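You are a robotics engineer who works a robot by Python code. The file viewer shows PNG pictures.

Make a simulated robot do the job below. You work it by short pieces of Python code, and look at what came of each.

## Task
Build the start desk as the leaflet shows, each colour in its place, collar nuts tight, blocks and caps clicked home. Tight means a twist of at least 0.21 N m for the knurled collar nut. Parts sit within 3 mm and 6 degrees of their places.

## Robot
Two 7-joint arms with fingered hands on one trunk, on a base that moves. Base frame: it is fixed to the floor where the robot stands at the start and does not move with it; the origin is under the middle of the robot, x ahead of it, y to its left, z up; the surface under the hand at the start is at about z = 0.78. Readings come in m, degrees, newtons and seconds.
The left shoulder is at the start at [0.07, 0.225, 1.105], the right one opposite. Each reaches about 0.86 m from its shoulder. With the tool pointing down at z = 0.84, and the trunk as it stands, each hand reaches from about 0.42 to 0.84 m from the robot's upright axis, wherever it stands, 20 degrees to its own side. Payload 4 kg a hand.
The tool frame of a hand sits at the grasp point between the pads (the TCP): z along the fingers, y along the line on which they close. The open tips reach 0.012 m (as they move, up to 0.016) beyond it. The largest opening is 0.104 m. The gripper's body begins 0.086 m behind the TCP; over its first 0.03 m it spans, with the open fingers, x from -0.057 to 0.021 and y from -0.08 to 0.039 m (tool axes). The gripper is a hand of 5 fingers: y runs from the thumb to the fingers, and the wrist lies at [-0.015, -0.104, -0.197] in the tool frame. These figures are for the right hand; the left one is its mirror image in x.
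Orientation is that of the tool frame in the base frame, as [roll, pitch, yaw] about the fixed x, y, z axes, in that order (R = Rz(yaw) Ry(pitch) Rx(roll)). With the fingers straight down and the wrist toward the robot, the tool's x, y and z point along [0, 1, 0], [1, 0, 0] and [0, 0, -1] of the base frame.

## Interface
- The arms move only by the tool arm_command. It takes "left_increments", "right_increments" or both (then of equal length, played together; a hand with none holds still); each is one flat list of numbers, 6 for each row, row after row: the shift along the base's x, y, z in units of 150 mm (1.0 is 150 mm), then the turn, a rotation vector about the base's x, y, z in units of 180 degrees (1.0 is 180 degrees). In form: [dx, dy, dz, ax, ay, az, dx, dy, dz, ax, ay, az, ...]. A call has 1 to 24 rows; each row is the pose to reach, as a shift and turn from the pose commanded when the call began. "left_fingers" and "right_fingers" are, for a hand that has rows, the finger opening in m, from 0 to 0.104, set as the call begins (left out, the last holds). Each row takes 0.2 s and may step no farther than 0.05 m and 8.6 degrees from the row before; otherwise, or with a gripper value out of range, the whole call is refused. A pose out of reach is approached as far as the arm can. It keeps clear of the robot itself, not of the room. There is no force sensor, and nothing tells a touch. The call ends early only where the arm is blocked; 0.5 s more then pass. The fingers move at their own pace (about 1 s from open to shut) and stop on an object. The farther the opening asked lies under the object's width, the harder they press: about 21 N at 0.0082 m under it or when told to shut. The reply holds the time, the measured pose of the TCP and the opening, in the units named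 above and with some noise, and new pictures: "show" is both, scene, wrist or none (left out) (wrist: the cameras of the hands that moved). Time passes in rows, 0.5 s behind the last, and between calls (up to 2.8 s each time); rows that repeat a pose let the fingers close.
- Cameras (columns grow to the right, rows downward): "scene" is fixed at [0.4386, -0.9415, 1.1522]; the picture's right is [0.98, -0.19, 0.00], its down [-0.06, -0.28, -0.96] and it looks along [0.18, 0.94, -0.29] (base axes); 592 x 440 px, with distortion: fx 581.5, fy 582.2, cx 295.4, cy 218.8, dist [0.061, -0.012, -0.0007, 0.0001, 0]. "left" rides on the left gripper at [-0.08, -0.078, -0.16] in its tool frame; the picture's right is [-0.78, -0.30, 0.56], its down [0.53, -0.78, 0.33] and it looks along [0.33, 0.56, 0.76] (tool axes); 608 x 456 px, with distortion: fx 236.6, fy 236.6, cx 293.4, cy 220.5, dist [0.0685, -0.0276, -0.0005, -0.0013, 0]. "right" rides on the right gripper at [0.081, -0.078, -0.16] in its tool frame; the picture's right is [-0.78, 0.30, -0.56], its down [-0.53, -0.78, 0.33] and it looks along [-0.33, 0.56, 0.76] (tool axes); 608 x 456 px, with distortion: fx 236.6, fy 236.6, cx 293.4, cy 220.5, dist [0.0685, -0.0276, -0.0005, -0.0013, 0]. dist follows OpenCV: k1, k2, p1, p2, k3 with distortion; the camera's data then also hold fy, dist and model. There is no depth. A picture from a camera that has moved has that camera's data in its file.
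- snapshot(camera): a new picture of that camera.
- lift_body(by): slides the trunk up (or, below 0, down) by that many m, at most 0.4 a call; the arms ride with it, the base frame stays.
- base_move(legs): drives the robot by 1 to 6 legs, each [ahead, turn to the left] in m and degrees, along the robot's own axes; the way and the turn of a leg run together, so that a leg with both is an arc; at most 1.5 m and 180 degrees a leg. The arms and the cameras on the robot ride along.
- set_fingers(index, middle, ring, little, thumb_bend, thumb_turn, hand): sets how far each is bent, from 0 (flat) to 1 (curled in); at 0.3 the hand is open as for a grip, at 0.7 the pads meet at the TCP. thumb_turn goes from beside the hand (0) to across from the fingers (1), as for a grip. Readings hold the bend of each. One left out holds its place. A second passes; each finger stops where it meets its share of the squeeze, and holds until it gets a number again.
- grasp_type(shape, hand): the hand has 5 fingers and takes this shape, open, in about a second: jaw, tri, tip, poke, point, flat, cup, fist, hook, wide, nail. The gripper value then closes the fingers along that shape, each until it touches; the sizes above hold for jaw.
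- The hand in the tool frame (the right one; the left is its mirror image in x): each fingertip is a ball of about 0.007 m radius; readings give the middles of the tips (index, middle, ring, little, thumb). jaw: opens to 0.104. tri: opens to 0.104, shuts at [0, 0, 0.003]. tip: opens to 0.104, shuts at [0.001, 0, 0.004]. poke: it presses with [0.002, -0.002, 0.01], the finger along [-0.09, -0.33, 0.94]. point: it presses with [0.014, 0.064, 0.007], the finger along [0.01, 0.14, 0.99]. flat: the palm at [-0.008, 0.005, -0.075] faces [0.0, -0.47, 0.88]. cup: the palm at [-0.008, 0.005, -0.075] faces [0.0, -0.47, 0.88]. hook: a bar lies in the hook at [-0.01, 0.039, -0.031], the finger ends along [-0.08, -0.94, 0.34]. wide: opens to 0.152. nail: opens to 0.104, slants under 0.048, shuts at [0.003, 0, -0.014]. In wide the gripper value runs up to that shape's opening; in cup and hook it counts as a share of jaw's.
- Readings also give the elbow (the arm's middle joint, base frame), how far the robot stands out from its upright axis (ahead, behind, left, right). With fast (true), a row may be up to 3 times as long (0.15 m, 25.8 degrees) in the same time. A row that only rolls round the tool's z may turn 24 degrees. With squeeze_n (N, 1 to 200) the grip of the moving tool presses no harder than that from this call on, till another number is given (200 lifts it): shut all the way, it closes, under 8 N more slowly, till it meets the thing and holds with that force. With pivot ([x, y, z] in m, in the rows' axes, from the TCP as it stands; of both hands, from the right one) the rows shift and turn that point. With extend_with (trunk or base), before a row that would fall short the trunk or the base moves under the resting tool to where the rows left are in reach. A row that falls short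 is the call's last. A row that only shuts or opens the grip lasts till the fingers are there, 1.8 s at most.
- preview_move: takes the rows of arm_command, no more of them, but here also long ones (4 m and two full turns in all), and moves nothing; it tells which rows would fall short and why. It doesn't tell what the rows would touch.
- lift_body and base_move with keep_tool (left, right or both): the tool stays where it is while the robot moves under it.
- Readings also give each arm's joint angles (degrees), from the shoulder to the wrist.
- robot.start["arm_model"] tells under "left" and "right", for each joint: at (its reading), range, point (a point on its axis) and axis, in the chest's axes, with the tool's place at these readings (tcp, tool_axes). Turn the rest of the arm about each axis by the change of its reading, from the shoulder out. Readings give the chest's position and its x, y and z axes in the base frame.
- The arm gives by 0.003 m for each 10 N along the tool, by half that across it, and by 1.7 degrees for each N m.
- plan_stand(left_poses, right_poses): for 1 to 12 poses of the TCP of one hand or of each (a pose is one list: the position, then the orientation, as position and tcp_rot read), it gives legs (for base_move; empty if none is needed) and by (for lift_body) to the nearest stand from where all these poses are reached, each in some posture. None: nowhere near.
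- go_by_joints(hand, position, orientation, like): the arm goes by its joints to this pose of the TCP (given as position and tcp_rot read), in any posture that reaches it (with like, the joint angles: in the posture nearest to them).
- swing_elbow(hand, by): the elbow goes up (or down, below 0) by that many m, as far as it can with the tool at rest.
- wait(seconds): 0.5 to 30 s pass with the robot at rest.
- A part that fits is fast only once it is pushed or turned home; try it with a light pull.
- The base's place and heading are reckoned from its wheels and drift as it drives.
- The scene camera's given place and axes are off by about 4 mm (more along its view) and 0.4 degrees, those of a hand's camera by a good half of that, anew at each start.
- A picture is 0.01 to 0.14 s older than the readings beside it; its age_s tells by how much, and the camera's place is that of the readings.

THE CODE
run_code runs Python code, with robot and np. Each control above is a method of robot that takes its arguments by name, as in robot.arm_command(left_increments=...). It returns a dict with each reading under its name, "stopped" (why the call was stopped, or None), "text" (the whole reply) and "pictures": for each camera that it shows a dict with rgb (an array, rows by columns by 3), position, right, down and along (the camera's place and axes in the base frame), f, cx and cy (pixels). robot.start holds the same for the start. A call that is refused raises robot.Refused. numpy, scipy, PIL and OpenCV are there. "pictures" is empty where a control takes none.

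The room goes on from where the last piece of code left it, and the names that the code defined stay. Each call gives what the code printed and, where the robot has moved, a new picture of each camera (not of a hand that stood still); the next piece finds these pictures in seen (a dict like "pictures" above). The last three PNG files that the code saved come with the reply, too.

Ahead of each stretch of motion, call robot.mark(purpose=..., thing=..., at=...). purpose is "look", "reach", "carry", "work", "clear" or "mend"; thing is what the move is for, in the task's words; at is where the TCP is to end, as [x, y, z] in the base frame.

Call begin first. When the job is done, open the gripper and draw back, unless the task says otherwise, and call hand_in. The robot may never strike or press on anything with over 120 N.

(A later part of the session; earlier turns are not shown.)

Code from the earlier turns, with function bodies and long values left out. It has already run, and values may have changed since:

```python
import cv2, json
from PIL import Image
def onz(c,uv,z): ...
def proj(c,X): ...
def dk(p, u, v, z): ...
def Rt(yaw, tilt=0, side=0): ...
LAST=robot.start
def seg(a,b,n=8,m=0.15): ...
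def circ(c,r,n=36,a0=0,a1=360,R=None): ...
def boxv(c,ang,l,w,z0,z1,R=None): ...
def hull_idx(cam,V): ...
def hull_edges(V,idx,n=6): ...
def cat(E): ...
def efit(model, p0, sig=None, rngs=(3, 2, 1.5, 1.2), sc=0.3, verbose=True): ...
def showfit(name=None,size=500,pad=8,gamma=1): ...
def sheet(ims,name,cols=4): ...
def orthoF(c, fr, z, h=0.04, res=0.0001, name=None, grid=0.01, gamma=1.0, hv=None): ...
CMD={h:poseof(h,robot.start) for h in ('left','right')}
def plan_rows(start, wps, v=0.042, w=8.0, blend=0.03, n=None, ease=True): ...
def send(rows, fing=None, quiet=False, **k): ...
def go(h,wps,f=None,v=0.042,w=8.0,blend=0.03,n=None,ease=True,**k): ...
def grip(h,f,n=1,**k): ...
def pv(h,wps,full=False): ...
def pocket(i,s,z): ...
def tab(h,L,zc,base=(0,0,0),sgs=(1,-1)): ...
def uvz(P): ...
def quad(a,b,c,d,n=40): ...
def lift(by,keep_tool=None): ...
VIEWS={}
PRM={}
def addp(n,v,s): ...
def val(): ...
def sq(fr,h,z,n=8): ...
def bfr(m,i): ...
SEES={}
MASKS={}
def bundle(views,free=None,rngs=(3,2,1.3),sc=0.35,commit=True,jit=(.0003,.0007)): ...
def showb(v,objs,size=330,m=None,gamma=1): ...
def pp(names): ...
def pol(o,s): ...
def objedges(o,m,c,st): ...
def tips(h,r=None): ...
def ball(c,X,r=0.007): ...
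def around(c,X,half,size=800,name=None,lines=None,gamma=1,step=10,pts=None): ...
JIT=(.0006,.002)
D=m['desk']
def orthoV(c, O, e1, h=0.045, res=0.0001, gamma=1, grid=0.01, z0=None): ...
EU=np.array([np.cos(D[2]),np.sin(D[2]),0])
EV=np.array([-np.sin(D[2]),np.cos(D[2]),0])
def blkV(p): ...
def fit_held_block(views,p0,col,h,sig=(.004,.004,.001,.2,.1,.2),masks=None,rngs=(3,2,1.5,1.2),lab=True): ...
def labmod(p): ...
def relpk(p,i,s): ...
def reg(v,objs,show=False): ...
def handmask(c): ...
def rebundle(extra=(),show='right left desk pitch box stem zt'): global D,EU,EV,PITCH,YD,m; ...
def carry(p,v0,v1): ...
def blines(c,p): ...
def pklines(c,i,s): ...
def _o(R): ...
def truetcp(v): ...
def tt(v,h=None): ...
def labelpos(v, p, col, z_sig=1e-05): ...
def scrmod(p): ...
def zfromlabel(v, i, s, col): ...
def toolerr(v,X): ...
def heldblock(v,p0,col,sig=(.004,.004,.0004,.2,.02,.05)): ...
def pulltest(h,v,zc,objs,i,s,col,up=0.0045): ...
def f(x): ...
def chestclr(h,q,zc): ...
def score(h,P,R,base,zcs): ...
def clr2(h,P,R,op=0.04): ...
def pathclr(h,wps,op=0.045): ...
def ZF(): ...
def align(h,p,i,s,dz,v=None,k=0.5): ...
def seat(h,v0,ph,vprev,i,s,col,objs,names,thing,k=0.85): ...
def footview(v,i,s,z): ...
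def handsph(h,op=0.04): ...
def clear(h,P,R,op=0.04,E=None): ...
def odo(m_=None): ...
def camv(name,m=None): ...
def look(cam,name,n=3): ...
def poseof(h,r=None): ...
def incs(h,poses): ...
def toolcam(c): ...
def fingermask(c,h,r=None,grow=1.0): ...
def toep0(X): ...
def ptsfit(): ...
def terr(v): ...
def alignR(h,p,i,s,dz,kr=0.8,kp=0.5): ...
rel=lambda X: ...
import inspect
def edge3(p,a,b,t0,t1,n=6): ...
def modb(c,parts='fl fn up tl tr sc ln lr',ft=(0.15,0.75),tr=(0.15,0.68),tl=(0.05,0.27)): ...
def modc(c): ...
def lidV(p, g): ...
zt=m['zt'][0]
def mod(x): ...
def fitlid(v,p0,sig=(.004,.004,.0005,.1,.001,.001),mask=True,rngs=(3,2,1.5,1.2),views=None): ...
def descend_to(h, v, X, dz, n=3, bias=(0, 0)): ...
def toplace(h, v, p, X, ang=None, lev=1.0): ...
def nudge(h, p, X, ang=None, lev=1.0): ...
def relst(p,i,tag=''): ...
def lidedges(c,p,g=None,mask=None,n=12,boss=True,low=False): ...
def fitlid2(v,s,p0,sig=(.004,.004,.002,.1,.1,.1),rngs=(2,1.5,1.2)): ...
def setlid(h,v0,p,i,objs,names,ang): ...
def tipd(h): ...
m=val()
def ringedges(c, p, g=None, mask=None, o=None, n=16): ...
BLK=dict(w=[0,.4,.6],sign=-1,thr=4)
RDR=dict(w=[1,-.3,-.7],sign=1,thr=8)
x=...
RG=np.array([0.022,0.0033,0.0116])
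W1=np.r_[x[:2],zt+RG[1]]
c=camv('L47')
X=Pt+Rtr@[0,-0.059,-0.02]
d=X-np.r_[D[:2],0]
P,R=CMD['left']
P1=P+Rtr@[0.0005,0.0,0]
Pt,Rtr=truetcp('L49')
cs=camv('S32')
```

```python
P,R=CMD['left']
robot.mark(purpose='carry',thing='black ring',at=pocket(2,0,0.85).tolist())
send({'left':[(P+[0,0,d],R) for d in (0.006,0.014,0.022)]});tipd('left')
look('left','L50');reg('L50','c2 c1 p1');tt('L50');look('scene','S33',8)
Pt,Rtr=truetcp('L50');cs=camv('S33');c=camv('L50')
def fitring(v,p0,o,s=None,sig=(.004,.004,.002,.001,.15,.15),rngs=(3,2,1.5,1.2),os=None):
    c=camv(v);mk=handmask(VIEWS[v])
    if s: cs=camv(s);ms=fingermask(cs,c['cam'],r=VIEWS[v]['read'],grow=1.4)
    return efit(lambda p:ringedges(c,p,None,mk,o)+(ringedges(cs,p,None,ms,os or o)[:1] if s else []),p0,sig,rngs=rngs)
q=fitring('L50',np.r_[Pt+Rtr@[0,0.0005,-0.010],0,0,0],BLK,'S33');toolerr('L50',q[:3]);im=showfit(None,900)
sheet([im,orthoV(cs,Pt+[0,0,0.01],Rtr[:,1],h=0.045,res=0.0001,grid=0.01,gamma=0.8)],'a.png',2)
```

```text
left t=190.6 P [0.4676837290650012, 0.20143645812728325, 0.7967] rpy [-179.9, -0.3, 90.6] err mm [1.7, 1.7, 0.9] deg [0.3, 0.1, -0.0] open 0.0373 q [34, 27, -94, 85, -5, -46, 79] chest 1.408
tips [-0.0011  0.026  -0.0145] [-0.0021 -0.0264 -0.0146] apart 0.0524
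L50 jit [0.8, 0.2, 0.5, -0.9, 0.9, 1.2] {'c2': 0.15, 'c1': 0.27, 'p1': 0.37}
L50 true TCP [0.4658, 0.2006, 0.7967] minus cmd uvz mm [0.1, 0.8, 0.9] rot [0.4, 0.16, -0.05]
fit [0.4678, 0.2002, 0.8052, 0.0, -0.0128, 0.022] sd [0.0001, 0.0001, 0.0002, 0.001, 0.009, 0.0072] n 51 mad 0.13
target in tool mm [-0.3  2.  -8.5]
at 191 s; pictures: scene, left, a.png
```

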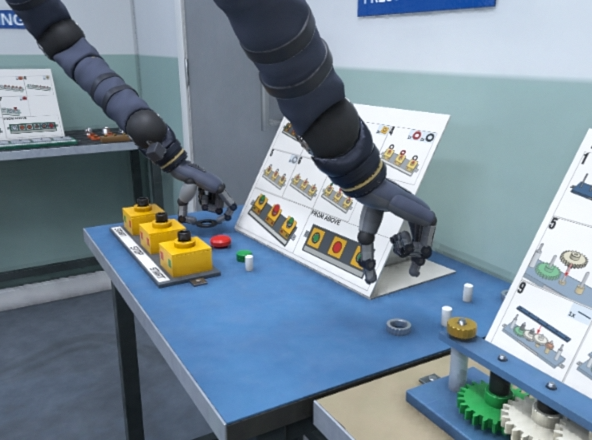

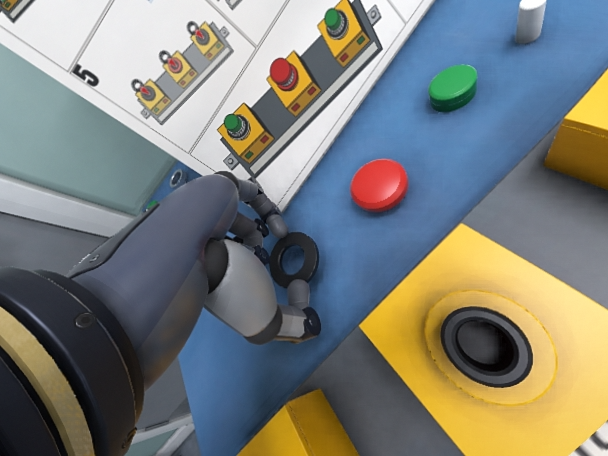

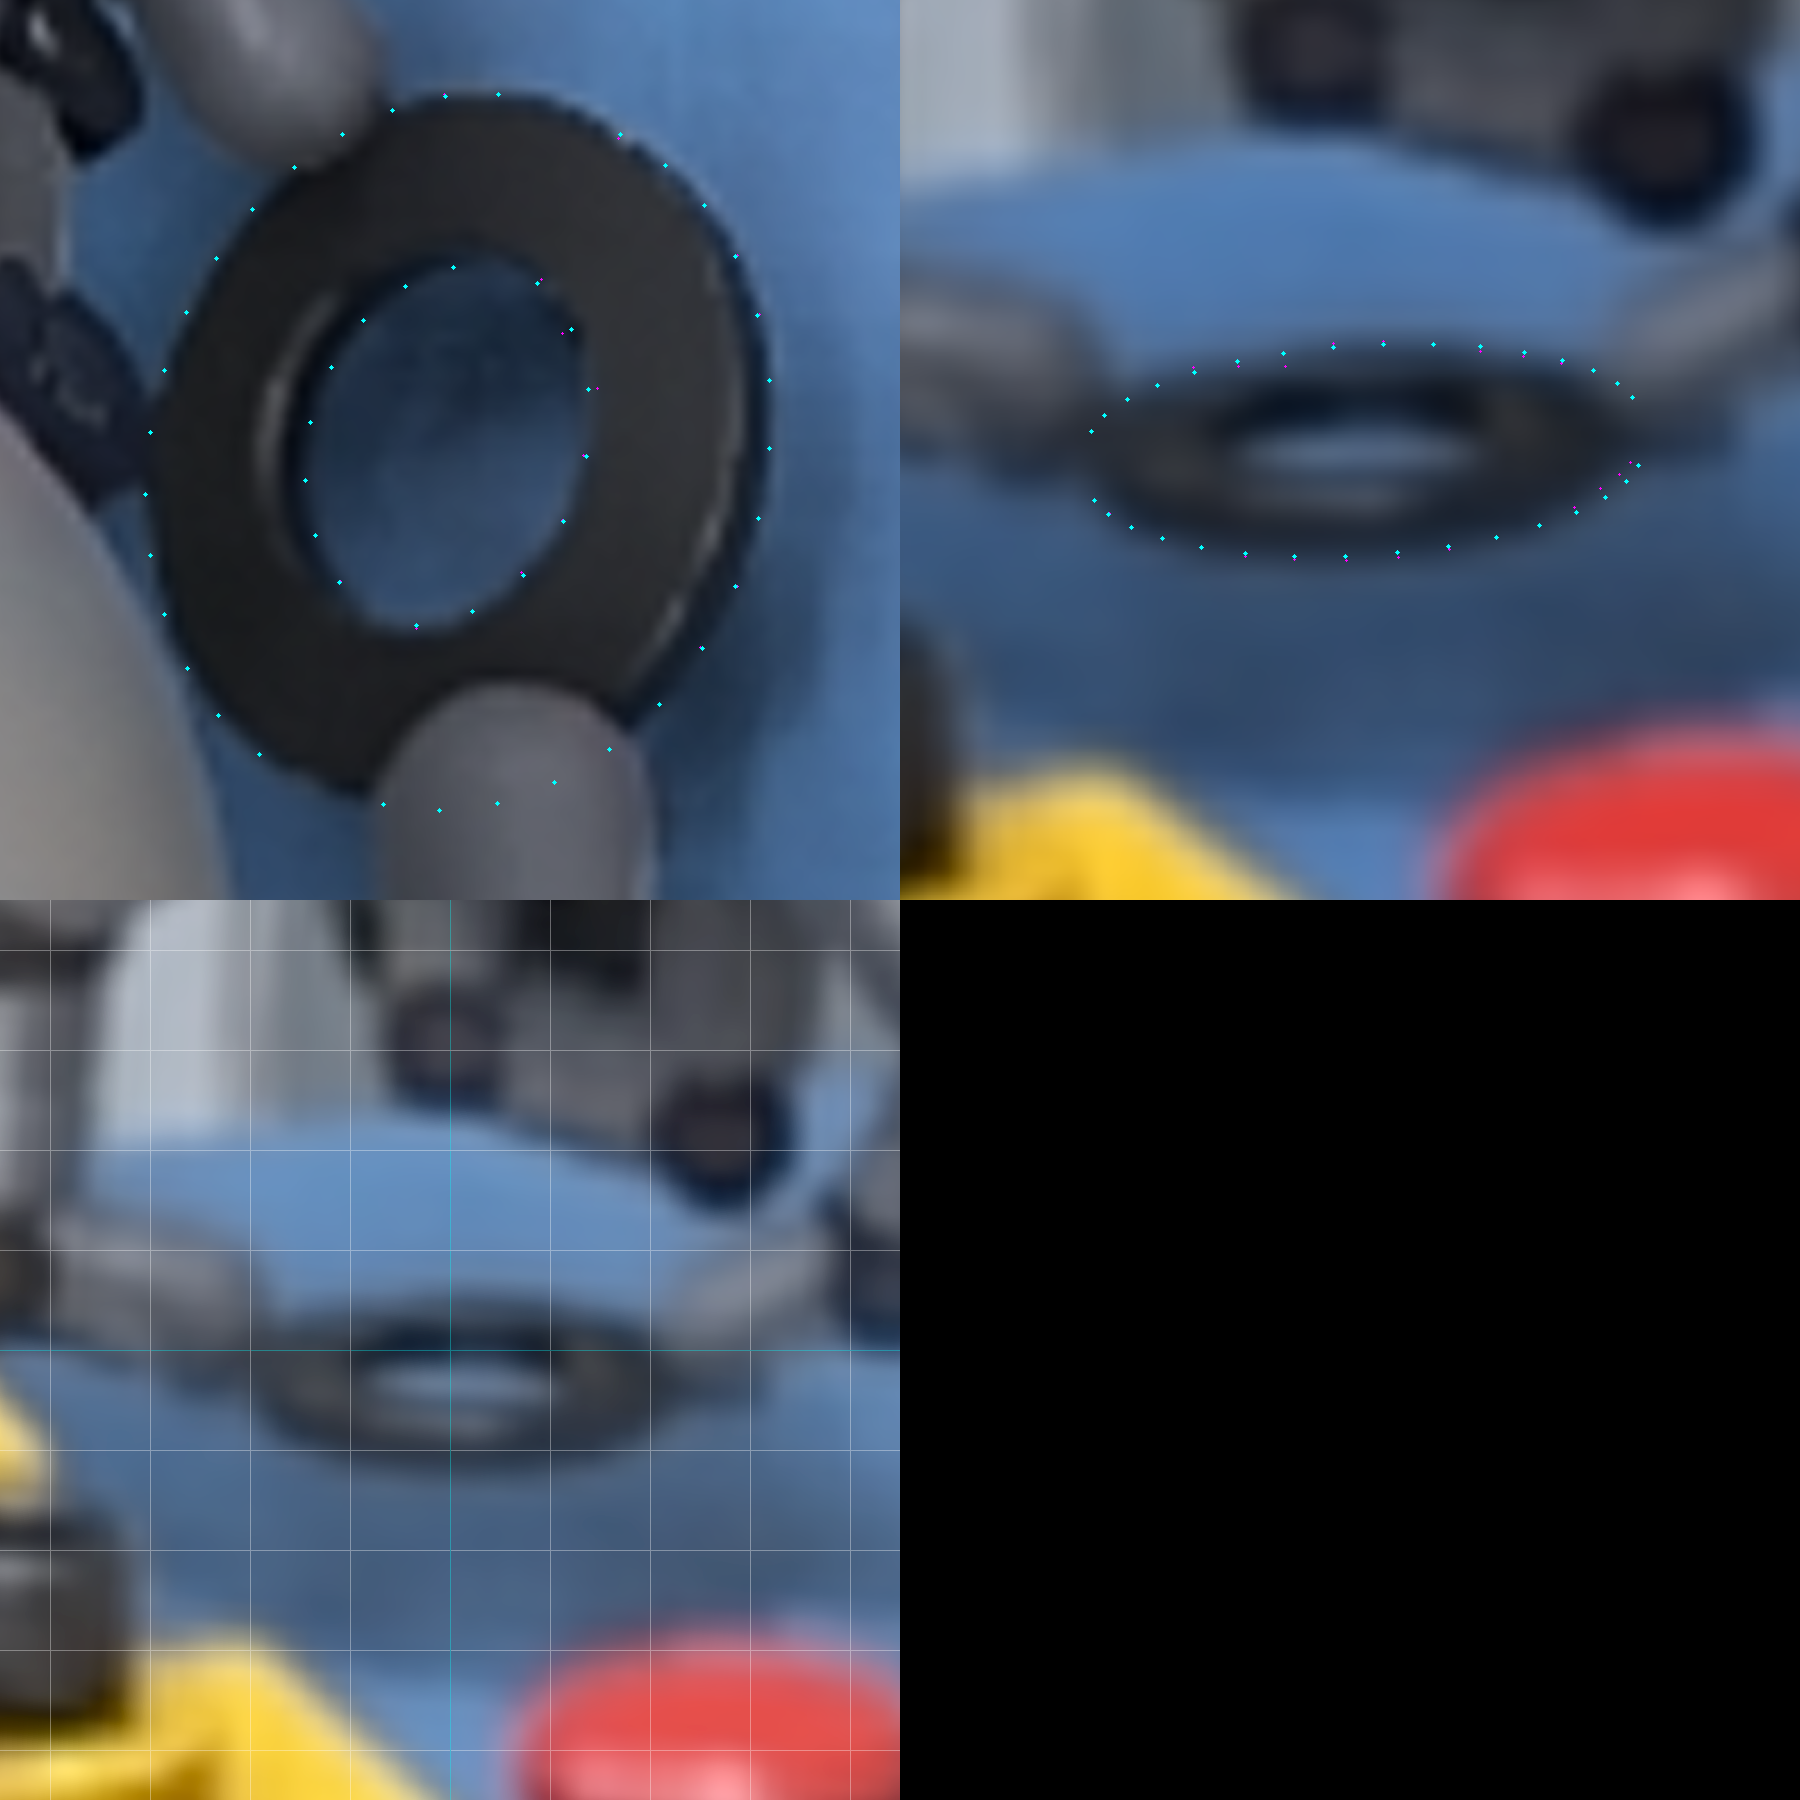

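```python
P,R=CMD['left'];Pt,Rtr=truetcp('L50');off=Rtr.T@(q[:3]-Pt);Rh=Rt(62)
Ph=pocket(2,0,0.860)-Rh@off-0.001*EU-0.0008*EV
w=[(P+[0.0,-0.004,0.05],R),(np.r_[Ph[:2]*0.45+P[:2]*0.55,0.868],Rt(75)),(Ph+[0.002,0.01,0.011],Rh),(Ph,Rh)]
r=pv('left',w)
robot.mark(purpose='carry',thing='black ring',at=Ph.tolist())
go('left',w,v=0.034);tipd('left')
look('left','L51');reg('L51','c2 c1 p1 S1 S2');tt('L51');look('scene','S34',6)
BLK2=dict(w=[.33,.34,.33],sign=-1,thr=4)
pn=np.r_[carry(q,'L50','L51')[:3],0,0,0];relst(pn,2,'pred')
q2=fitring('L51',pn,BLK2,'S34');relst(q2,2,'fit');toolerr('L51',q2[:3]);showfit('a.png',900);
```

```text
left 4 every row is in reach
left t=192.7 P [0.42237056956496233, 0.005012000444121908, 0.8517] rpy [-179.8, 0.1, 62.8] err mm [1.0, 1.3, 0.2] deg [0.0, 0.2, 0.2] open 0.0373 q [37, 11, -104, 93, 1, -53, 62] chest 1.408
tips [-0.0011  0.026  -0.0145] [-0.0021 -0.0264 -0.0146] apart 0.0524
L51 jit [-0.3, -0.2, -0.1, 0.1, -1.1, 0.6] {'c2': 0.69, 'c1': None, 'p1': 0.26, 'S1': 0.49, 'S2': 0.44}
L51 true TCP [0.4212, 0.005, 0.8508] minus cmd uvz mm [0.2, 1.2, -0.6] rot [0.14, 0.3, 0.1]
pred u -0.7 v 0.4 z 0.8593 yaw -18.7 pitch 0.0 roll 0.0
fit [0.4216, 0.0034, 0.8615, -0.0, 0.0083, 0.031] sd [0.0001, 0.0001, 0.0002, 0.001, 0.0085, 0.0075] n 38 mad 0.15
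fit u -2.1 v 0.4 z 0.8615 yaw -18.7 pitch 0.5 roll 1.8
target in tool mm [ -1.3   1.  -10.7]
at 193 s; pictures: scene, left, a.png
```

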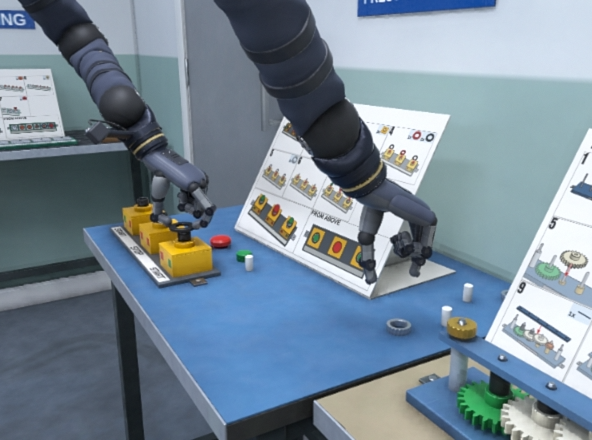

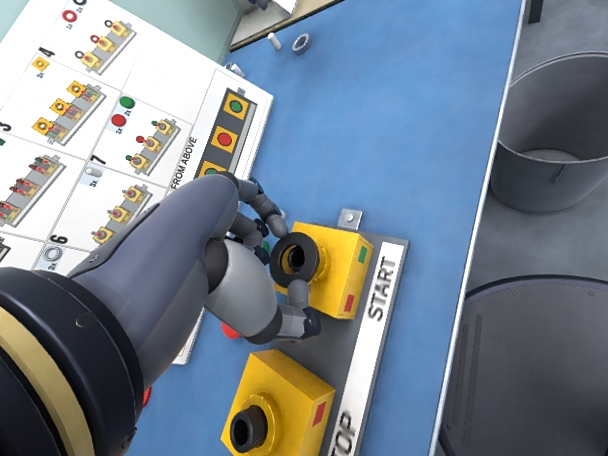

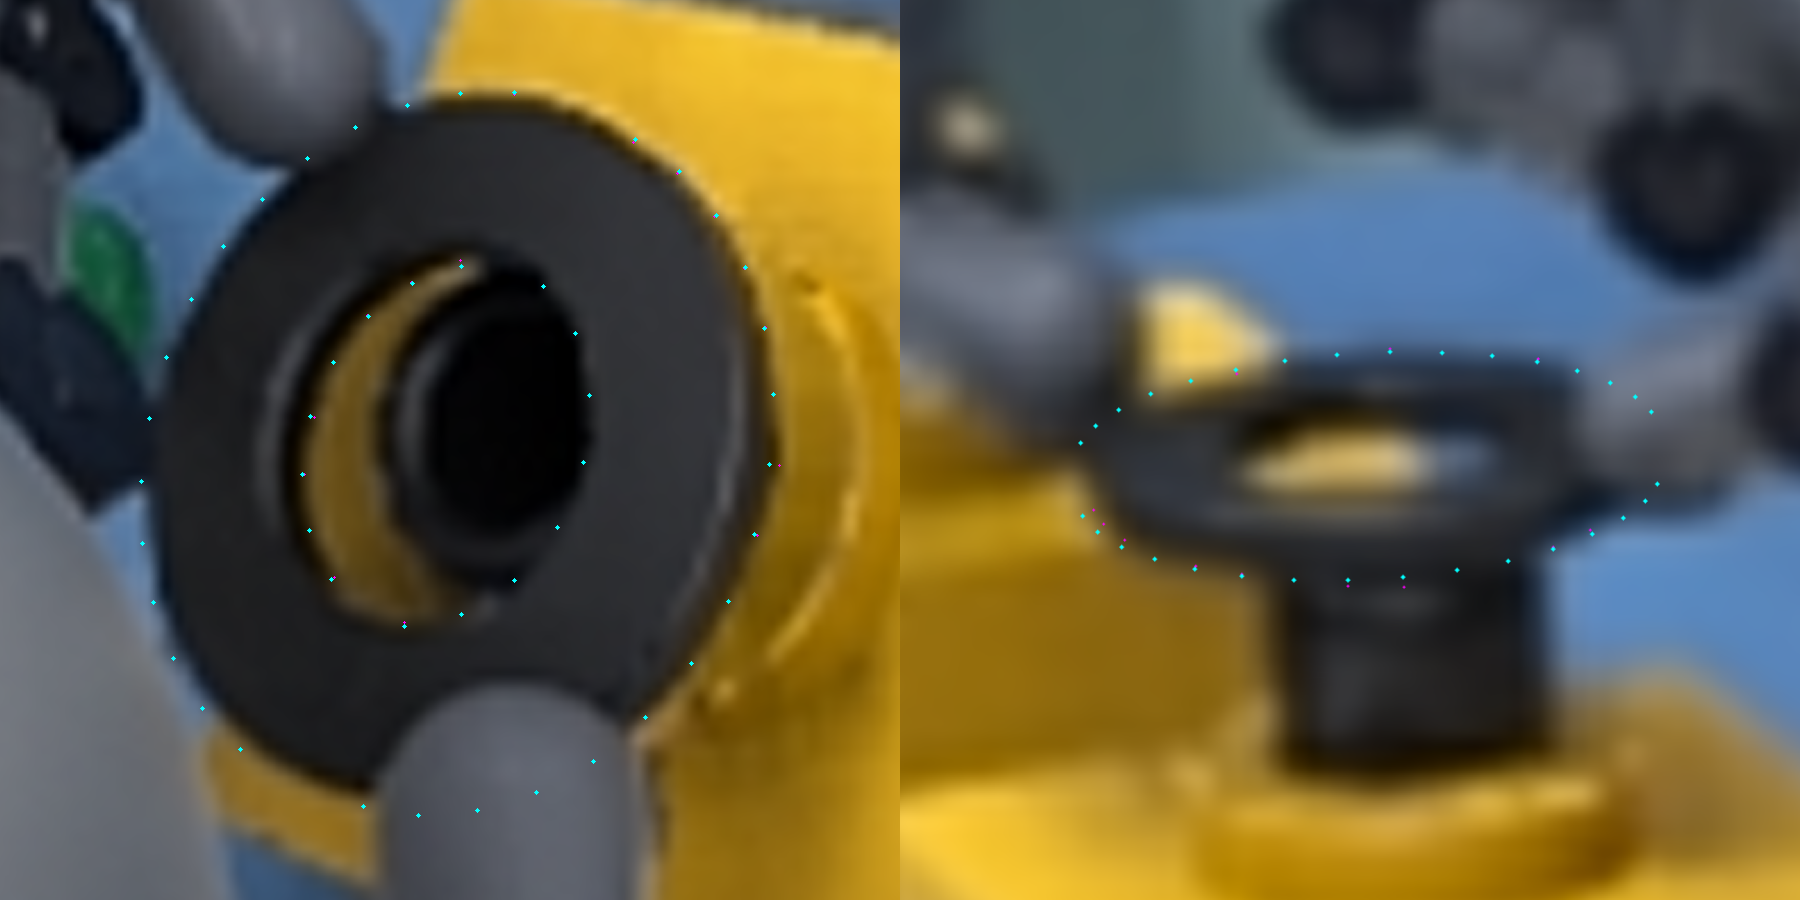

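```python
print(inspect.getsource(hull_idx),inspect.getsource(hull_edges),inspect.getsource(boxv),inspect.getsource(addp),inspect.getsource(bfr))
c=camv('L43')
for px in ((460,47),(474,47),(372,333),(389,341)):
    X=onz(c,np.array(px,float),0.789);d=X-np.r_[D[:2],0];print(px,'u %.4f v %.4f'%(d@EU,d@EV))
orthoF(camv('L43'),[*dk(D,-0.02,0,0)[:2],D[2]],0.789,h=0.08,hv=0.22,res=0.0003,name='a.png',grid=0.02);
```

```text
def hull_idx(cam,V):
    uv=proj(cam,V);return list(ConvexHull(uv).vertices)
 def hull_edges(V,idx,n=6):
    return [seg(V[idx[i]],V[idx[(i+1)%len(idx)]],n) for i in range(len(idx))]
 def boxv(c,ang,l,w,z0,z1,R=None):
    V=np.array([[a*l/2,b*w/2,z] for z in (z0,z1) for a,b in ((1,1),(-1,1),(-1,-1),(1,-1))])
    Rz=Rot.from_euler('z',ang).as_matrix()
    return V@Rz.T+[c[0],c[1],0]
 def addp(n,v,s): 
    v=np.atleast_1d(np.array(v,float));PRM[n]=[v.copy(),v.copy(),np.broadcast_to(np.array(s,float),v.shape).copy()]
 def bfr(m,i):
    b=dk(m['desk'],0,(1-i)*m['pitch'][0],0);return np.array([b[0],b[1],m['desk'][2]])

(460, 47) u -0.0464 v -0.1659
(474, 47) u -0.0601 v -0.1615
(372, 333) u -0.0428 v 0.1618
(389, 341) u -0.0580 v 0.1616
at 193 s; pictures: a.png
```

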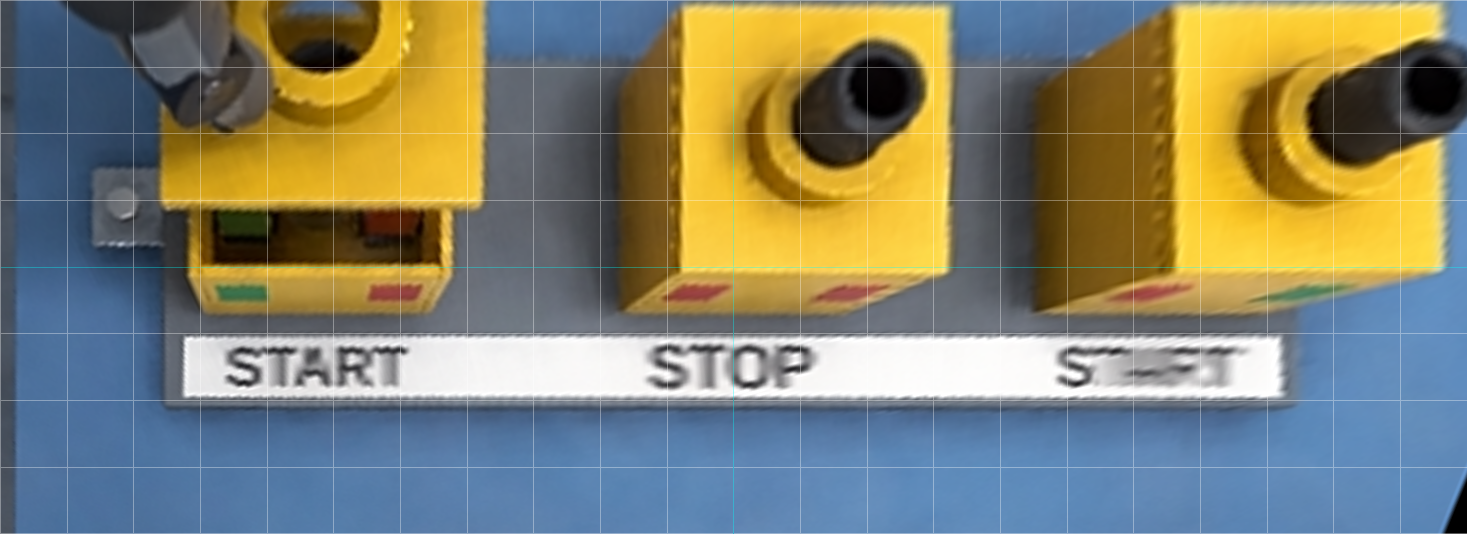

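```python
addp('cbox',[0.0341,0.827,0.789],[.0005,.002,.002]);addp('strip',[-0.059,-0.041,0.165,-0.165,0.7895],[.002,.002,.002,.002,.002])
for i in range(3): addp('T%d'%i,[0,0,0],[.0005,.0005,.01])
objedges0=objedges
def objedges(o,m,c,st):
    if o[0]=='T':
        fr=bfr(m,int(o[1]));b=m['cbox'];V=boxv(fr[:2],fr[2],2*b[0],2*b[0],b[2],b[1]);t=m[o]
        V[4:]=boxv(dk(fr,t[0],t[1],0),fr[2]+t[2],2*b[0],2*b[0],b[2],b[1])[4:]
        if o not in st: st[o]=hull_idx(c,V)
        return [(cat(hull_edges(V,st[o],7)),dict(w=[.6,.4,-1],sign=-1,thr=10))]
    if o=='W':
        s=m['strip'];d=m['desk'];C=[dk(d,s[1],s[2],s[4]),dk(d,s[0],s[2],s[4]),dk(d,s[0],s[3],s[4]),dk(d,s[1],s[3],s[4])]
        return [(cat([seg(C[0],C[1],3,.25),seg(C[1],C[2],24,.03),seg(C[2],C[3],3,.25),seg(C[3],C[0],24,.03)]),dict(w=[.33,.34,.33],sign=1,thr=12))]
    return objedges0(o,m,c,st)
NEW={'R42':'B0 B2 W w1 w2 lC c1 p1','R45':'B0 B2 T1 W w2 lC c1 p1','R53':'B0 B2 T1 W c1 c2 w1 lC','R60':'B0 T1 T2 W c2 w1 w2 lC','L43':'T1 T2 W w1 c2 c1 p1','L45':'T0 T1 T2 W w1 c2 c1 p1','L46':'T0 T1 T2 w1 c2 c1 p1','L40':'B0 T1 lC w1 w2 c2','S30':'T0 T1 T2 W c1 p1 n1 p2 p3','L51':'T1 T2 W n1 p2'}
for v,o in NEW.items():
    SEES[v]=o.split()
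    if VIEWS[v]['cam']!='scene': MASKS[v]=handmask(VIEWS[v])
# the held ring hides part of box 2 in L51
def maskdisc(v,X,r):
    M=MASKS[v].astype(np.uint8);cv2.fillConvexPoly(M,np.round(proj(camv(v),circ(X,r,24)[0])).astype(np.int32),0);MASKS[v]=M.astype(bool)
maskdisc('L51',pn[:3],0.026)
rebundle(list(NEW),show='right left desk pitch box cbox strip T0 T1 T2 stem zt')
print({k:x for k,x in bundle.mad.items() if k[0] in NEW and k[1][0] in 'TW'})
tt('L51');pn=np.r_[carry(fitring('L50',q,BLK,'S33'),'L50','L51')[:3],0,0,0];relst(pn,2,'pred')
```

```text
right [-0.0003, -0.0011, 0.0005, -0.0011, 0.0028, -0.0009] sd [0.5, 0.4, 0.6, 0.7, 0.7, 0.7]
left [-0.0014, 0.002, 0.002, -0.0028, 0.003, -0.0006] sd [0.5, 0.4, 0.7, 0.8, 0.8, 0.8]
desk [0.383, 0.1222, 0.3271] sd [0.3, 0.3, 0.7]
pitch [0.125] sd [0.1]
box [0.034, 0.031, 0.824, 0.789] sd [0.0, 0.0, 0.8, 10.0]
cbox [0.0339, 0.828, 0.7885] sd [0.0, 0.8, 0.8]
strip [-0.0591, -0.0408, 0.1652, -0.1653, 0.7885] sd [0.1, 0.1, 0.2, 0.2, 0.8]
T0 [-0.0002, 0.0003, 0.0023] sd [0.2, 0.2, 5.8]
T1 [-0.0003, -0.0002, -0.0033] sd [0.1, 0.1, 2.9]
T2 [-0.0001, -0.0001, 0.0038] sd [0.2, 0.2, 5.4]
stem [0.0097, 0.0078, 0.852] sd [0.1, 0.0, 0.8]
zt [0.781] sd [0.8]
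jR42 [-0.0006, -0.0002, 0.0004, 0.0001, -0.0007, -0.0004] sd [0.3, 0.3, 0.2, 1.0, 1.1, 0.8]
jR45 [0.0007, 0.0003, -0.0015, 0.0001, 0.0, -0.0007] sd [0.3, 0.3, 0.2, 0.9, 1.0, 0.7]
jR53 [0.0002, 0.0002, 0.0008, 0.0004, 0.0007, -0.0013] sd [0.3, 0.3, 0.3, 1.0, 1.2, 0.8]
jR60 [-0.0005, 0.0006, -0.0008, -0.0003, -0.0007, -0.0006] sd [0.3, 0.4, 0.3, 1.1, 1.1, 0.9]
jL43 [-0.0001, -0.0001, -0.0006, 0.0002, -0.0005, 0.001] sd [0.4, 0.4, 0.3, 1.2, 1.3, 1.0]
jL45 [-0.0001, -0.0005, 0.0002, -0.0006, 0.0008, 0.0003] sd [0.4, 0.4, 0.3, 1.1, 1.3, 0.9]
jL46 [0.0001, 0.0003, 0.0014, 0.0004, -0.0003, 0.0001] sd [0.3, 0.3, 0.3, 1.2, 1.4, 0.9]
jL40 [0.0001, -0.0002, 0.0, -0.0004, 0.0005, -0.0016] sd [0.3, 0.3, 0.2, 1.2, 1.2, 1.1]
jL51 [-0.0005, 0.0012, -0.0009, -0.0007, -0.0024, -0.0019] sd [0.4, 0.4, 0.3, 1.0, 1.5, 1.0]
{('R42', 'W'): 0.05, ('R45', 'T1'): 0.1, ('R45', 'W'): 0.05, ('R53', 'T1'): 0.14, ('R53', 'W'): 0.07, ('R60', 'T1'): 0.15, ('R60', 'T2'): 0.12, ('R60', 'W'): 0.1, ('L43', 'T1'): 0.07, ('L43', 'T2'): 0.09, ('L43', 'W'): 0.08, ('L45', 'T0'): 0.08, ('L45', 'T1'): 0.08, ('L45', 'T2'): 0.07, ('L45', 'W'): 0.09, ('L46', 'T0'): 0.22, ('L46', 'T1'): 0.14, ('L46', 'T2'): 0.38, ('L40', 'T1'): None, ('S30', 'T0'): 0.16, ('S30', 'T1'): 0.08, ('S30', 'T2'): 0.13, ('S30', 'W'): 0.22, ('L51', 'T1'): 0.05, ('L51', 'T2'): 0.09, ('L51', 'W'): 0.13}
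L51 true TCP [0.4202, 0.0064, 0.8512] minus cmd uvz mm [-0.3, 2.9, -0.3] rot [0.11, 0.26, 0.31]
fit [0.4671, 0.2008, 0.8051, 0.0, -0.0126, 0.0236] sd [0.0001, 0.0001, 0.0002, 0.001, 0.009, 0.0072] n 51 mad 0.11
pred u -0.6 v 2.6 z 0.8596 yaw -18.7 pitch 0.0 roll 0.0
at 193 s; pictures: none, as the robot has not moved
```

```python
zt=m['zt'][0]
q2=fitring('L51',pn,BLK2,sig=(.004,.004,.0005,.001,.15,.15));relst(q2,2,'fit');toolerr('L51',q2[:3])
def cl(c,X,r,col=(0,255,255),R=None): u=proj(c,circ(X,r,40,R=R)[0]);return (np.vstack([u,u[:1]]),col)
c=camv('L51');cs=camv('S34');k=pocket(2,0,0.852)
L=lambda c:[cl(c,k,0.0078,(255,0,255)),cl(c,k,0.0105,(255,0,255)),cl(c,q2[:3],RG[0]),cl(c,q2[:3],RG[2]),cl(c,pocket(2,0,0.837),0.018,(255,255,255))]
sheet([around(c,q2[:3],40,size=900,lines=L(c),gamma=0.6),around(cs,q2[:3],22,size=900,lines=L(cs),gamma=0.7)],'a.png',2)
```

```text
fit [0.4217, 0.0058, 0.8596, 0.0, -0.0236, 0.0281] sd [0.0003, 0.0001, 0.0005, 0.001, 0.0122, 0.0171] n 20 mad 0.06
fit u -0.7 v 2.4 z 0.8596 yaw -18.7 pitch -1.4 roll 1.6
target in tool mm [ 0.2  1.6 -8.5]
at 193 s; pictures: a.png
```

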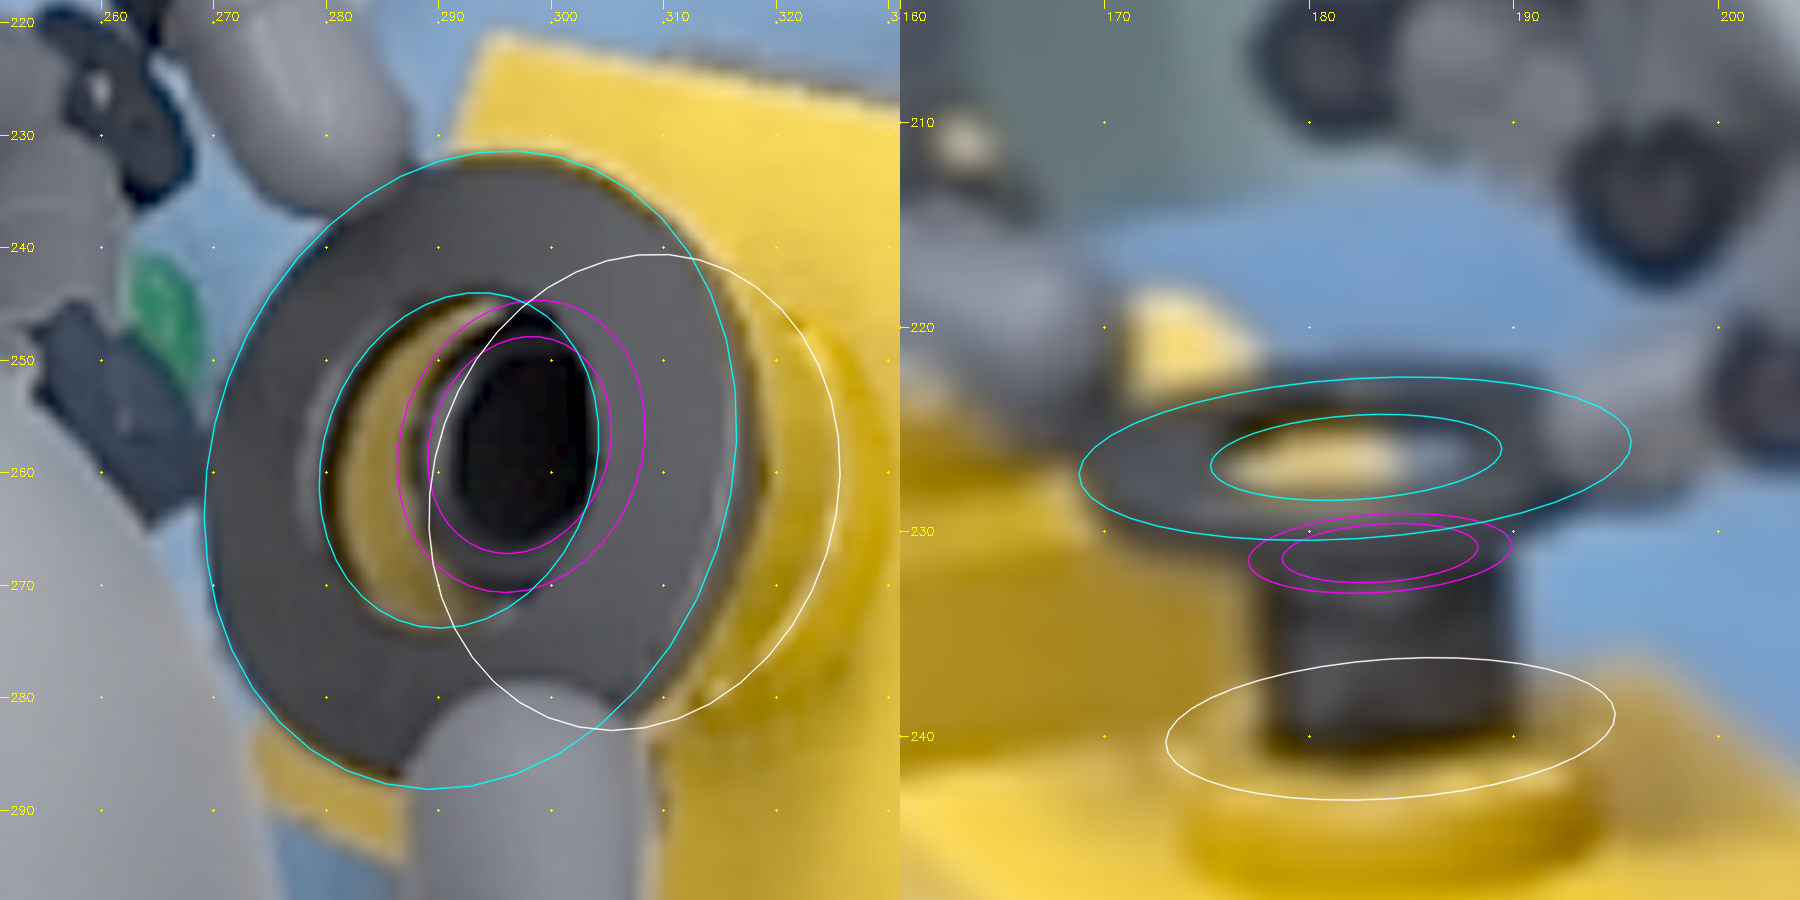

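```python
def setring(h,v0,p,i,objs,names,o,k=0.85):
    Pt,_=truetcp(v0);dep=Pt[2]-p[2];P,R=CMD[h];ez=Pt[2]-P[2]
    xy=P[:2]+k*(pocket(i,0,0)-p[:3])[:2];zf=0.8398+dep
    robot.mark(purpose='carry',thing=THING,at=[xy[0],xy[1],zf])
    send({h:[(np.r_[xy,z+dep-0.5*ez],R) for z in (0.8578,0.8545,0.8505)]})
    look(h,names[0]);regm(names[0],objs,carry(p,v0,names[0])[:3] if 0 else pocket(i,0,0.851),0.026);tt(names[0])
    pn=np.r_[carry(p,v0,names[0])[:3],0,0,0];relst(pn[:3],i,'pred');q=fitring(names[0],pn,o,sig=(.004,.004,.001,.001,.15,.15),rngs=(2,1.5,1.2));relst(q,i,'fit')
    ims=[around(camv(names[0]),pocket(i,0,0.845),45,size=900,gamma=0.7)]
    if q[2]<0.8530 and abs(q[4])<0.1 and abs(q[5])<0.1:
        xy=xy+0.5*(pocket(i,0,0)-pn[:3])[:2]
        send({h:[(np.r_[xy,zf+d],R) for d in (0.004,0)]})
        look(h,names[1]);regm(names[1],objs,pocket(i,0,0.84),0.026);tt(names[1]);relst(carry(p,v0,names[1])[:3],i,'pred');v=names[1]
    else: v=names[0]
    look('scene',names[2])
    sheet([around(camv(v),pocket(i,0,0.84),50,size=900,gamma=0.7),around(camv(names[2]),pocket(i,0,0.84),25,size=900)],'a.png',2)
def regm(v,objs,X=None,r=0.026):
    SEES[v]=objs.split();MASKS[v]=handmask(VIEWS[v])
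    if X is not None: maskdisc(v,X,r)
    bundle([v],free=['j'],jit=JIT,rngs=(3,2,1.3));print(v,'jit',np.round(PRM['j'+v][0]*1000,1).tolist(),{k[1]:x for k,x in bundle.mad.items()})
THING='black ring'
setring('left','L51',q2,2,'T1 T2 W n1 p2',['L52','L53','S35'],BLK2)
```

```text
left t=193.6 P [0.42542188863455327, 0.004220543637220086, 0.8424999999999999] rpy [-179.8, 0.0, 62.7] err mm [2.8, 2.2, 0.3] deg [0.1, 0.2, 0.1] open 0.0372 q [37, 10, -105, 90, 1, -51, 62] chest 1.411
L52 jit [0.1, 0.1, -1.0, -0.0, 0.4, 1.3] {'T1': 0.04, 'T2': 0.1, 'W': 0.14, 'n1': 0.18, 'p2': 0.07}
L52 true TCP [0.4232, 0.004, 0.8422] minus cmd uvz mm [1.2, 1.7, 0.0] rot [0.13, 0.33, -0.05]
pred u 1.4 v -0.9 z 0.8507 
fit [0.4242, 0.0034, 0.8504, -0.0, -0.015, -0.0631] sd [0.0006, 0.0001, 0.0008, 0.001, 0.0147, 0.0209] n 22 mad 0.17
fit u 0.8 v -0.7 z 0.8504 yaw -18.7 pitch -0.9 roll -3.6
left t=194.4 P [0.4241160240124706, 0.0036334170845989167, 0.8311999999999999] rpy [-179.9, 0.1, 62.7] err mm [2.3, 1.4, -0.1] deg [-0.0, 0.1, 0.1] open 0.0373 q [36, 10, -105, 88, 0, -50, 63] chest 1.411
L53 jit [0.8, -0.4, 0.2, 0.5, 2.0, 1.4] {'T1': 0.08, 'T2': 0.12, 'W': 0.09, 'n1': 0.24, 'p2': 0.16}
L53 true TCP [0.4223, 0.0038, 0.8316] minus cmd uvz mm [0.9, 1.4, 0.3] rot [0.08, 0.31, -0.05]
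pred u 0.4 v -0.7 z 0.8401
at 194 s; pictures: scene, left, a.png
```

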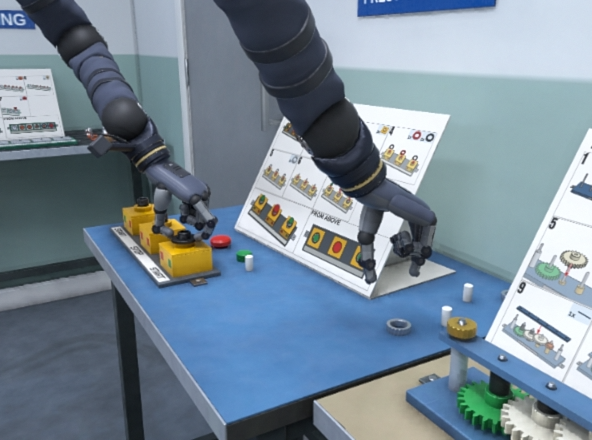

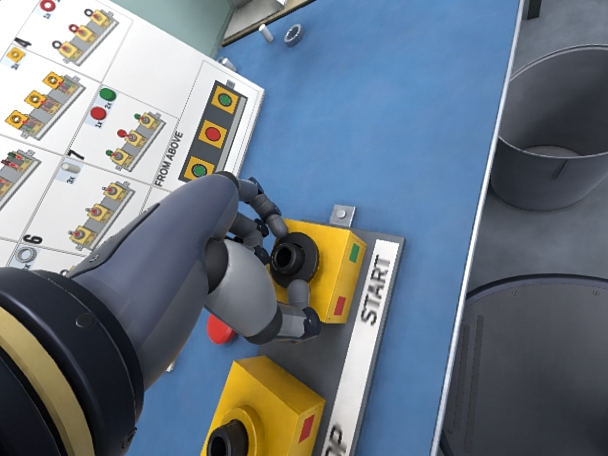

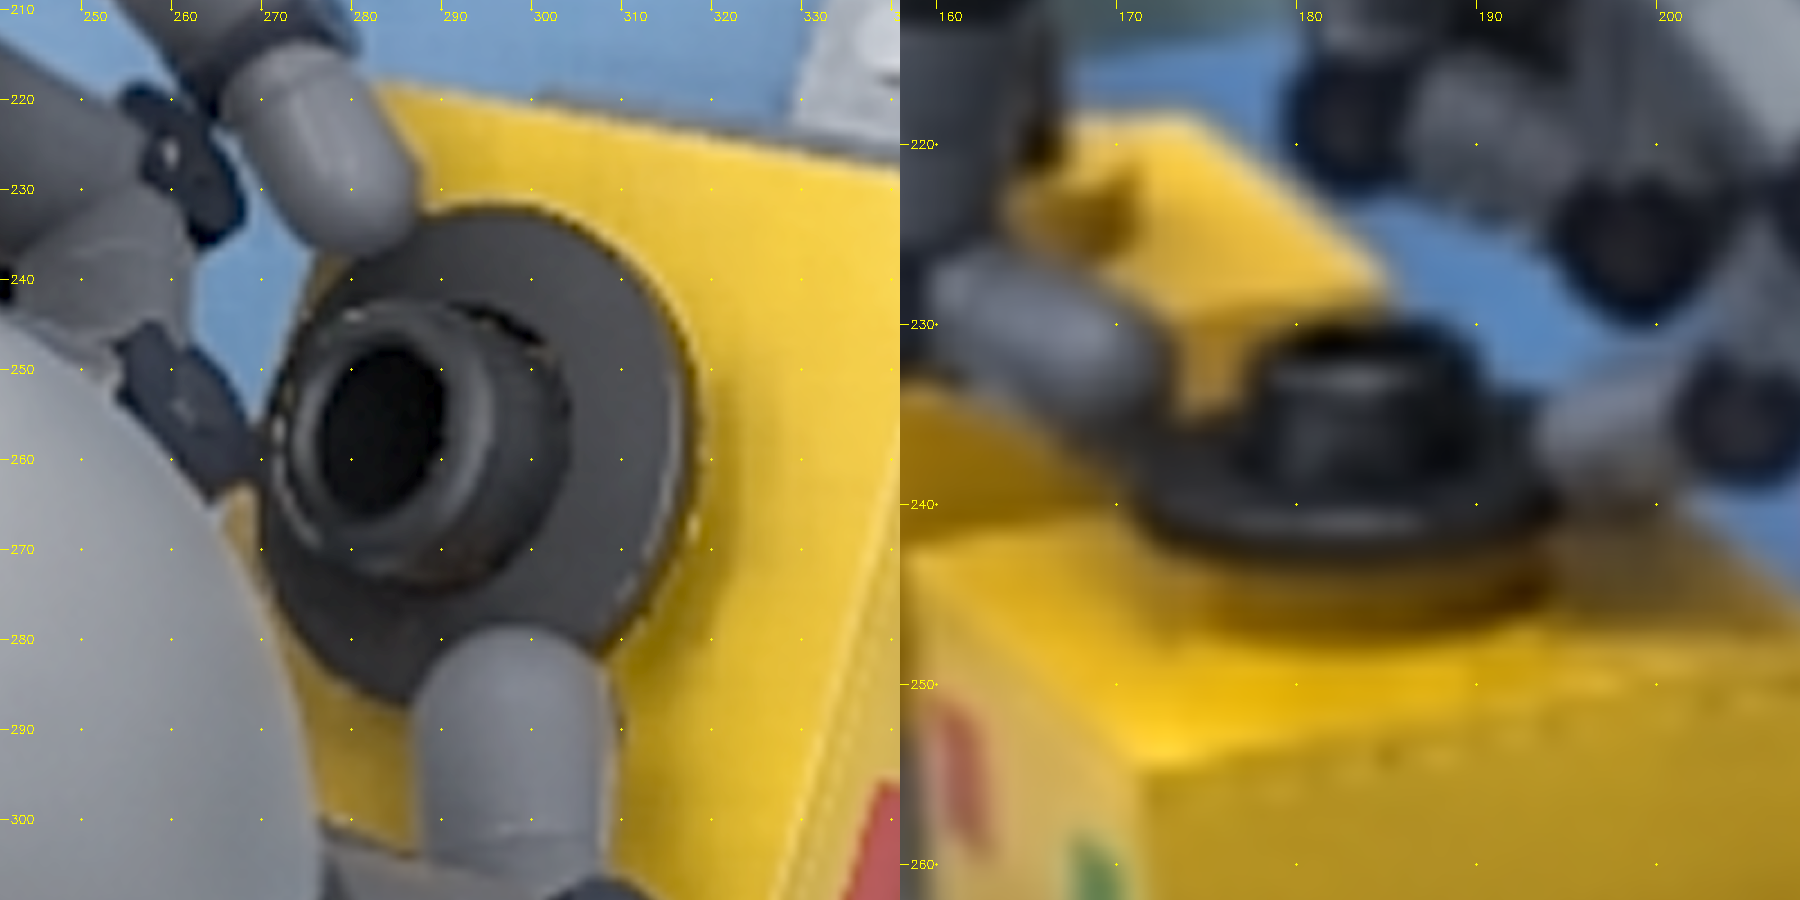

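```python
P,R=CMD['left'];m=val();W2=np.r_[m['w2'],zt+RG[1]]
w=[(P+[0,0.002,0.04],R),(np.array([0.44,0.17,0.875]),Rt(76)),(np.array([0.505,0.285,0.855]),Rt(86)),(np.r_[W2[:2]+[-0.006,0.0],0.815],Rt(88)),(np.r_[W2[:2]-[0.0005,0.0008],0.789],Rt(88))]
pathclr('left',w,0.08);r=pv('left',w)
robot.mark(purpose='reach',thing='red ring',at=[W2[0],W2[1],0.774])
rows=[(P,R),(P+[0,0,0.008],R)];rows+=plan_rows(rows[-1],w,ease=True,v=0.04)
send({'left':rows},{'left':0.044})
print(LAST['left_fingertips'])
look('left','L54');regm('L54','w2 w3 n3 c3 c2 T1');tt('L54')
q=fitring('L54',np.r_[W2,0,0,0],RDR,sig=(.004,.004,.0002,.001,.001,.001));toolerr('L54',np.r_[q[:2],zt]);showfit('a.png',700);
```

```text
min clearance {'leaf': (0.024, 2), 'belt': (0.442, 2), 'wall': (0.159, 2)}
left 6 every row is in reach
left t=198.1 P [0.568427505190936, 0.3077224441804108, 0.7895999999999999] rpy [-179.7, 0.1, 88.7] err mm [1.5, 2.6, 0.6] deg [-0.1, 0.3, 0.1] open 0.0443 q [46, 23, -97, 60, 18, -22, 62] chest 1.411
[[-0.0007, 0.0288, -0.0138], [0.0093, -0.0037, -0.0469], [0.0248, -0.0064, -0.0558], [0.0367, -0.0083, -0.0624], [-0.0004, -0.0301, -0.0154]]
Traceback (most recent call last):
  File "code141", line 19, in regm
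    bundle([v],free=['j'],jit=JIT,rngs=(3,2,1.3));print(v,'jit',np.round(PRM['j'+v][0]*1000,1).tolist(),{k[1]:x for k,x in bundle.mad.items()})
    ~~~~~~^^^^^^^^^^^^^^^^^^^^^^^^^^^^^^^^^^^^^^^
  File "code16", line 54, in bundle
    t=Tr(m);t.used=set();objedges(o,t,camv(v,t),ST[v]);dep[v,o]=t.used
                         ~~~~~~~~^^^^^^^^^^^^^^^^^^^^^
  File "code139", line 8, in objedges
    if o not in st: st[o]=hull_idx(c,V)
                          ~~~~~~~~^^^^^
  File "code7", line 17, in hull_idx
    uv=proj(cam,V);return list(ConvexHull(uv).vertices)
                               ~~~~~~~~~~^^^^
scipy.spatial._qhull.QhullError: QH6421 qhull internal error (qh_maxsimplex): qh.MAXwidth required for qh_maxsimplex.  Used to estimate determinate

While executing:  | qhull i Qt
Options selected for Qhull 2020.2.r 2020/08/31:
  run-id 1244286736  incidence  Qtriangulate  _pre-merge  _zero-centrum
  _max-width  0  Error-roundoff 8.6e-12  _one-merge 4.3e-11
  _near-inside 2.1e-10  Visible-distance 1.7e-11  U-max-coplanar 1.7e-11
  Width-outside 3.4e-11  _wide-facet 1e-10  _maxoutside 5.1e-11

A Qhull internal error has occurred.  Please send the input and output to
qhull_bug@qhull.org. If you can duplicate the error with logging ('T4z'), please
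include the log file.
at 198 s; pictures: scene, left
```

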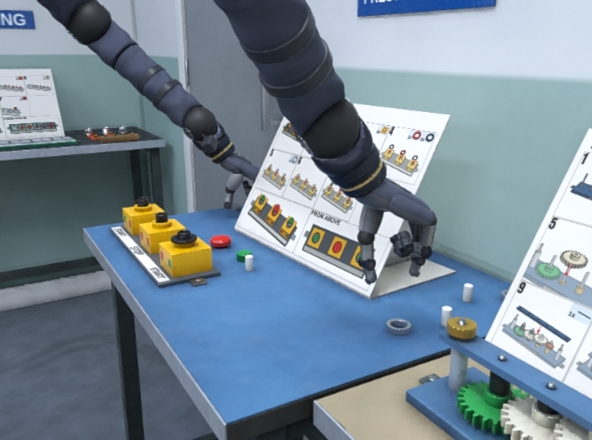

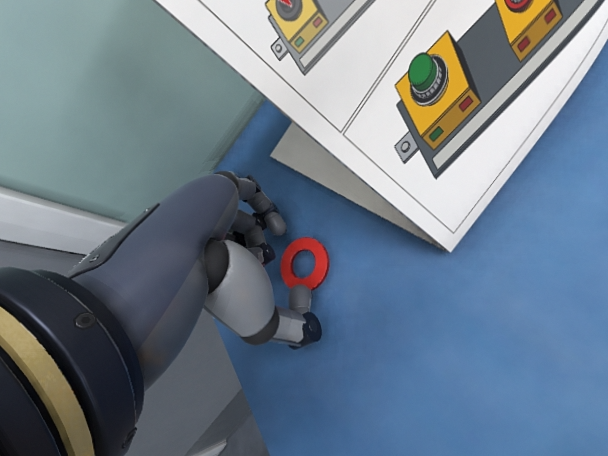

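```python
regm('L54','w2');tt('L54')
q=fitring('L54',np.r_[W2,0,0,0],RDR,sig=(.004,.004,.0002,.001,.001,.001));e,Rtr=toolerr('L54',np.r_[q[:2],zt]);im0=showfit(None,900)
def pickring(h,e,Rtr,names,o,W):
    P,R=CMD[h]
    P1=P+Rtr@[e[0]+0.0003,e[1]+0.0008,0];P1[2]=P[2]-(e[2]+0.0070)
    robot.mark(purpose='reach',thing=THING,at=P1.tolist())
    send({h:[(P1+[0,0,d],R) for d in (0.006,0.0015,0)]})
    grip(h,0.0,squeeze_n=5);d=tipd(h)
    if 0.050<d<0.056:
        robot.mark(purpose='carry',thing=THING,at=DEST.tolist())
        send({h:[(P1+[0,0,d],R) for d in (0.006,0.014,0.022)]});tipd(h)
    look(h,names[0]);SEES[names[0]]=[];Pt,Rtr=truetcp(names[0])
    q=fitring(names[0],np.r_[Pt+Rtr@[0,0.0015,-0.0087],0,0,0],o,sig=(.004,.004,.001,.001,.15,.15));toolerr(names[0],q[:3]);return q
THING='red ring';DEST=pocket(1,0,0.85)
if np.abs(e[:2]).max()<0.004: q=pickring('left',e,Rtr,['L55'],RDR,W2)
sheet([im0,showfit(None,900)],'a.png',2)
```

```text
L54 jit [0.7, 0.1, 0.0, -0.2, 1.5, -0.3] {'w2': 0.21}
L54 true TCP [0.5671, 0.3068, 0.7894] minus cmd uvz mm [0.8, 1.5, 0.4] rot [-0.15, 0.3, 0.14]
fit [0.5673, 0.306, 0.7845, -0.0, -0.0003, 0.0002] sd [0.0001, 0.0001, 0.0002, 0.001, 0.001, 0.001] n 37 mad 0.22
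target in tool mm [-0.7  0.2  8.3]
left t=199.2 P [0.5705096184669716, 0.30590178377666793, 0.7743999999999999] rpy [-179.8, 0.0, 88.8] err mm [2.6, 1.3, 0.7] deg [0.0, 0.2, 0.2] open 0.0443 q [44, 20, -97, 55, 17, -20, 62] chest 1.411
left t=200.3 P [0.570408635335502, 0.3058027766700612, 0.7748999999999999] rpy [-179.8, 0.1, 88.8] err mm [2.5, 1.2, 1.2] deg [-0.1, 0.2, 0.2] open 0.0367 q [44, 21, -97, 55, 17, -20, 62] chest 1.411
tips [-0.0022  0.0249 -0.0149] [-0.0005 -0.027  -0.0155] apart 0.0519
left t=201.4 P [0.569013643731126, 0.30631658443929, 0.7957999999999998] rpy [-179.8, 0.0, 88.8] err mm [1.1, 1.7, 0.1] deg [0.0, 0.2, 0.2] open 0.0368 q [47, 24, -98, 62, 18, -24, 64] chest 1.411
tips [-0.0022  0.0249 -0.0149] [-0.0005 -0.027  -0.0155] apart 0.0519
fit [0.5687, 0.3076, 0.8039, -0.0, -0.0154, 0.0574] sd [0.0004, 0.0003, 0.0008, 0.001, 0.0148, 0.0162] n 25 mad 0.06
target in tool mm [ 0.6  1.5 -8.5]
at 201 s; pictures: scene, left, a.png
```

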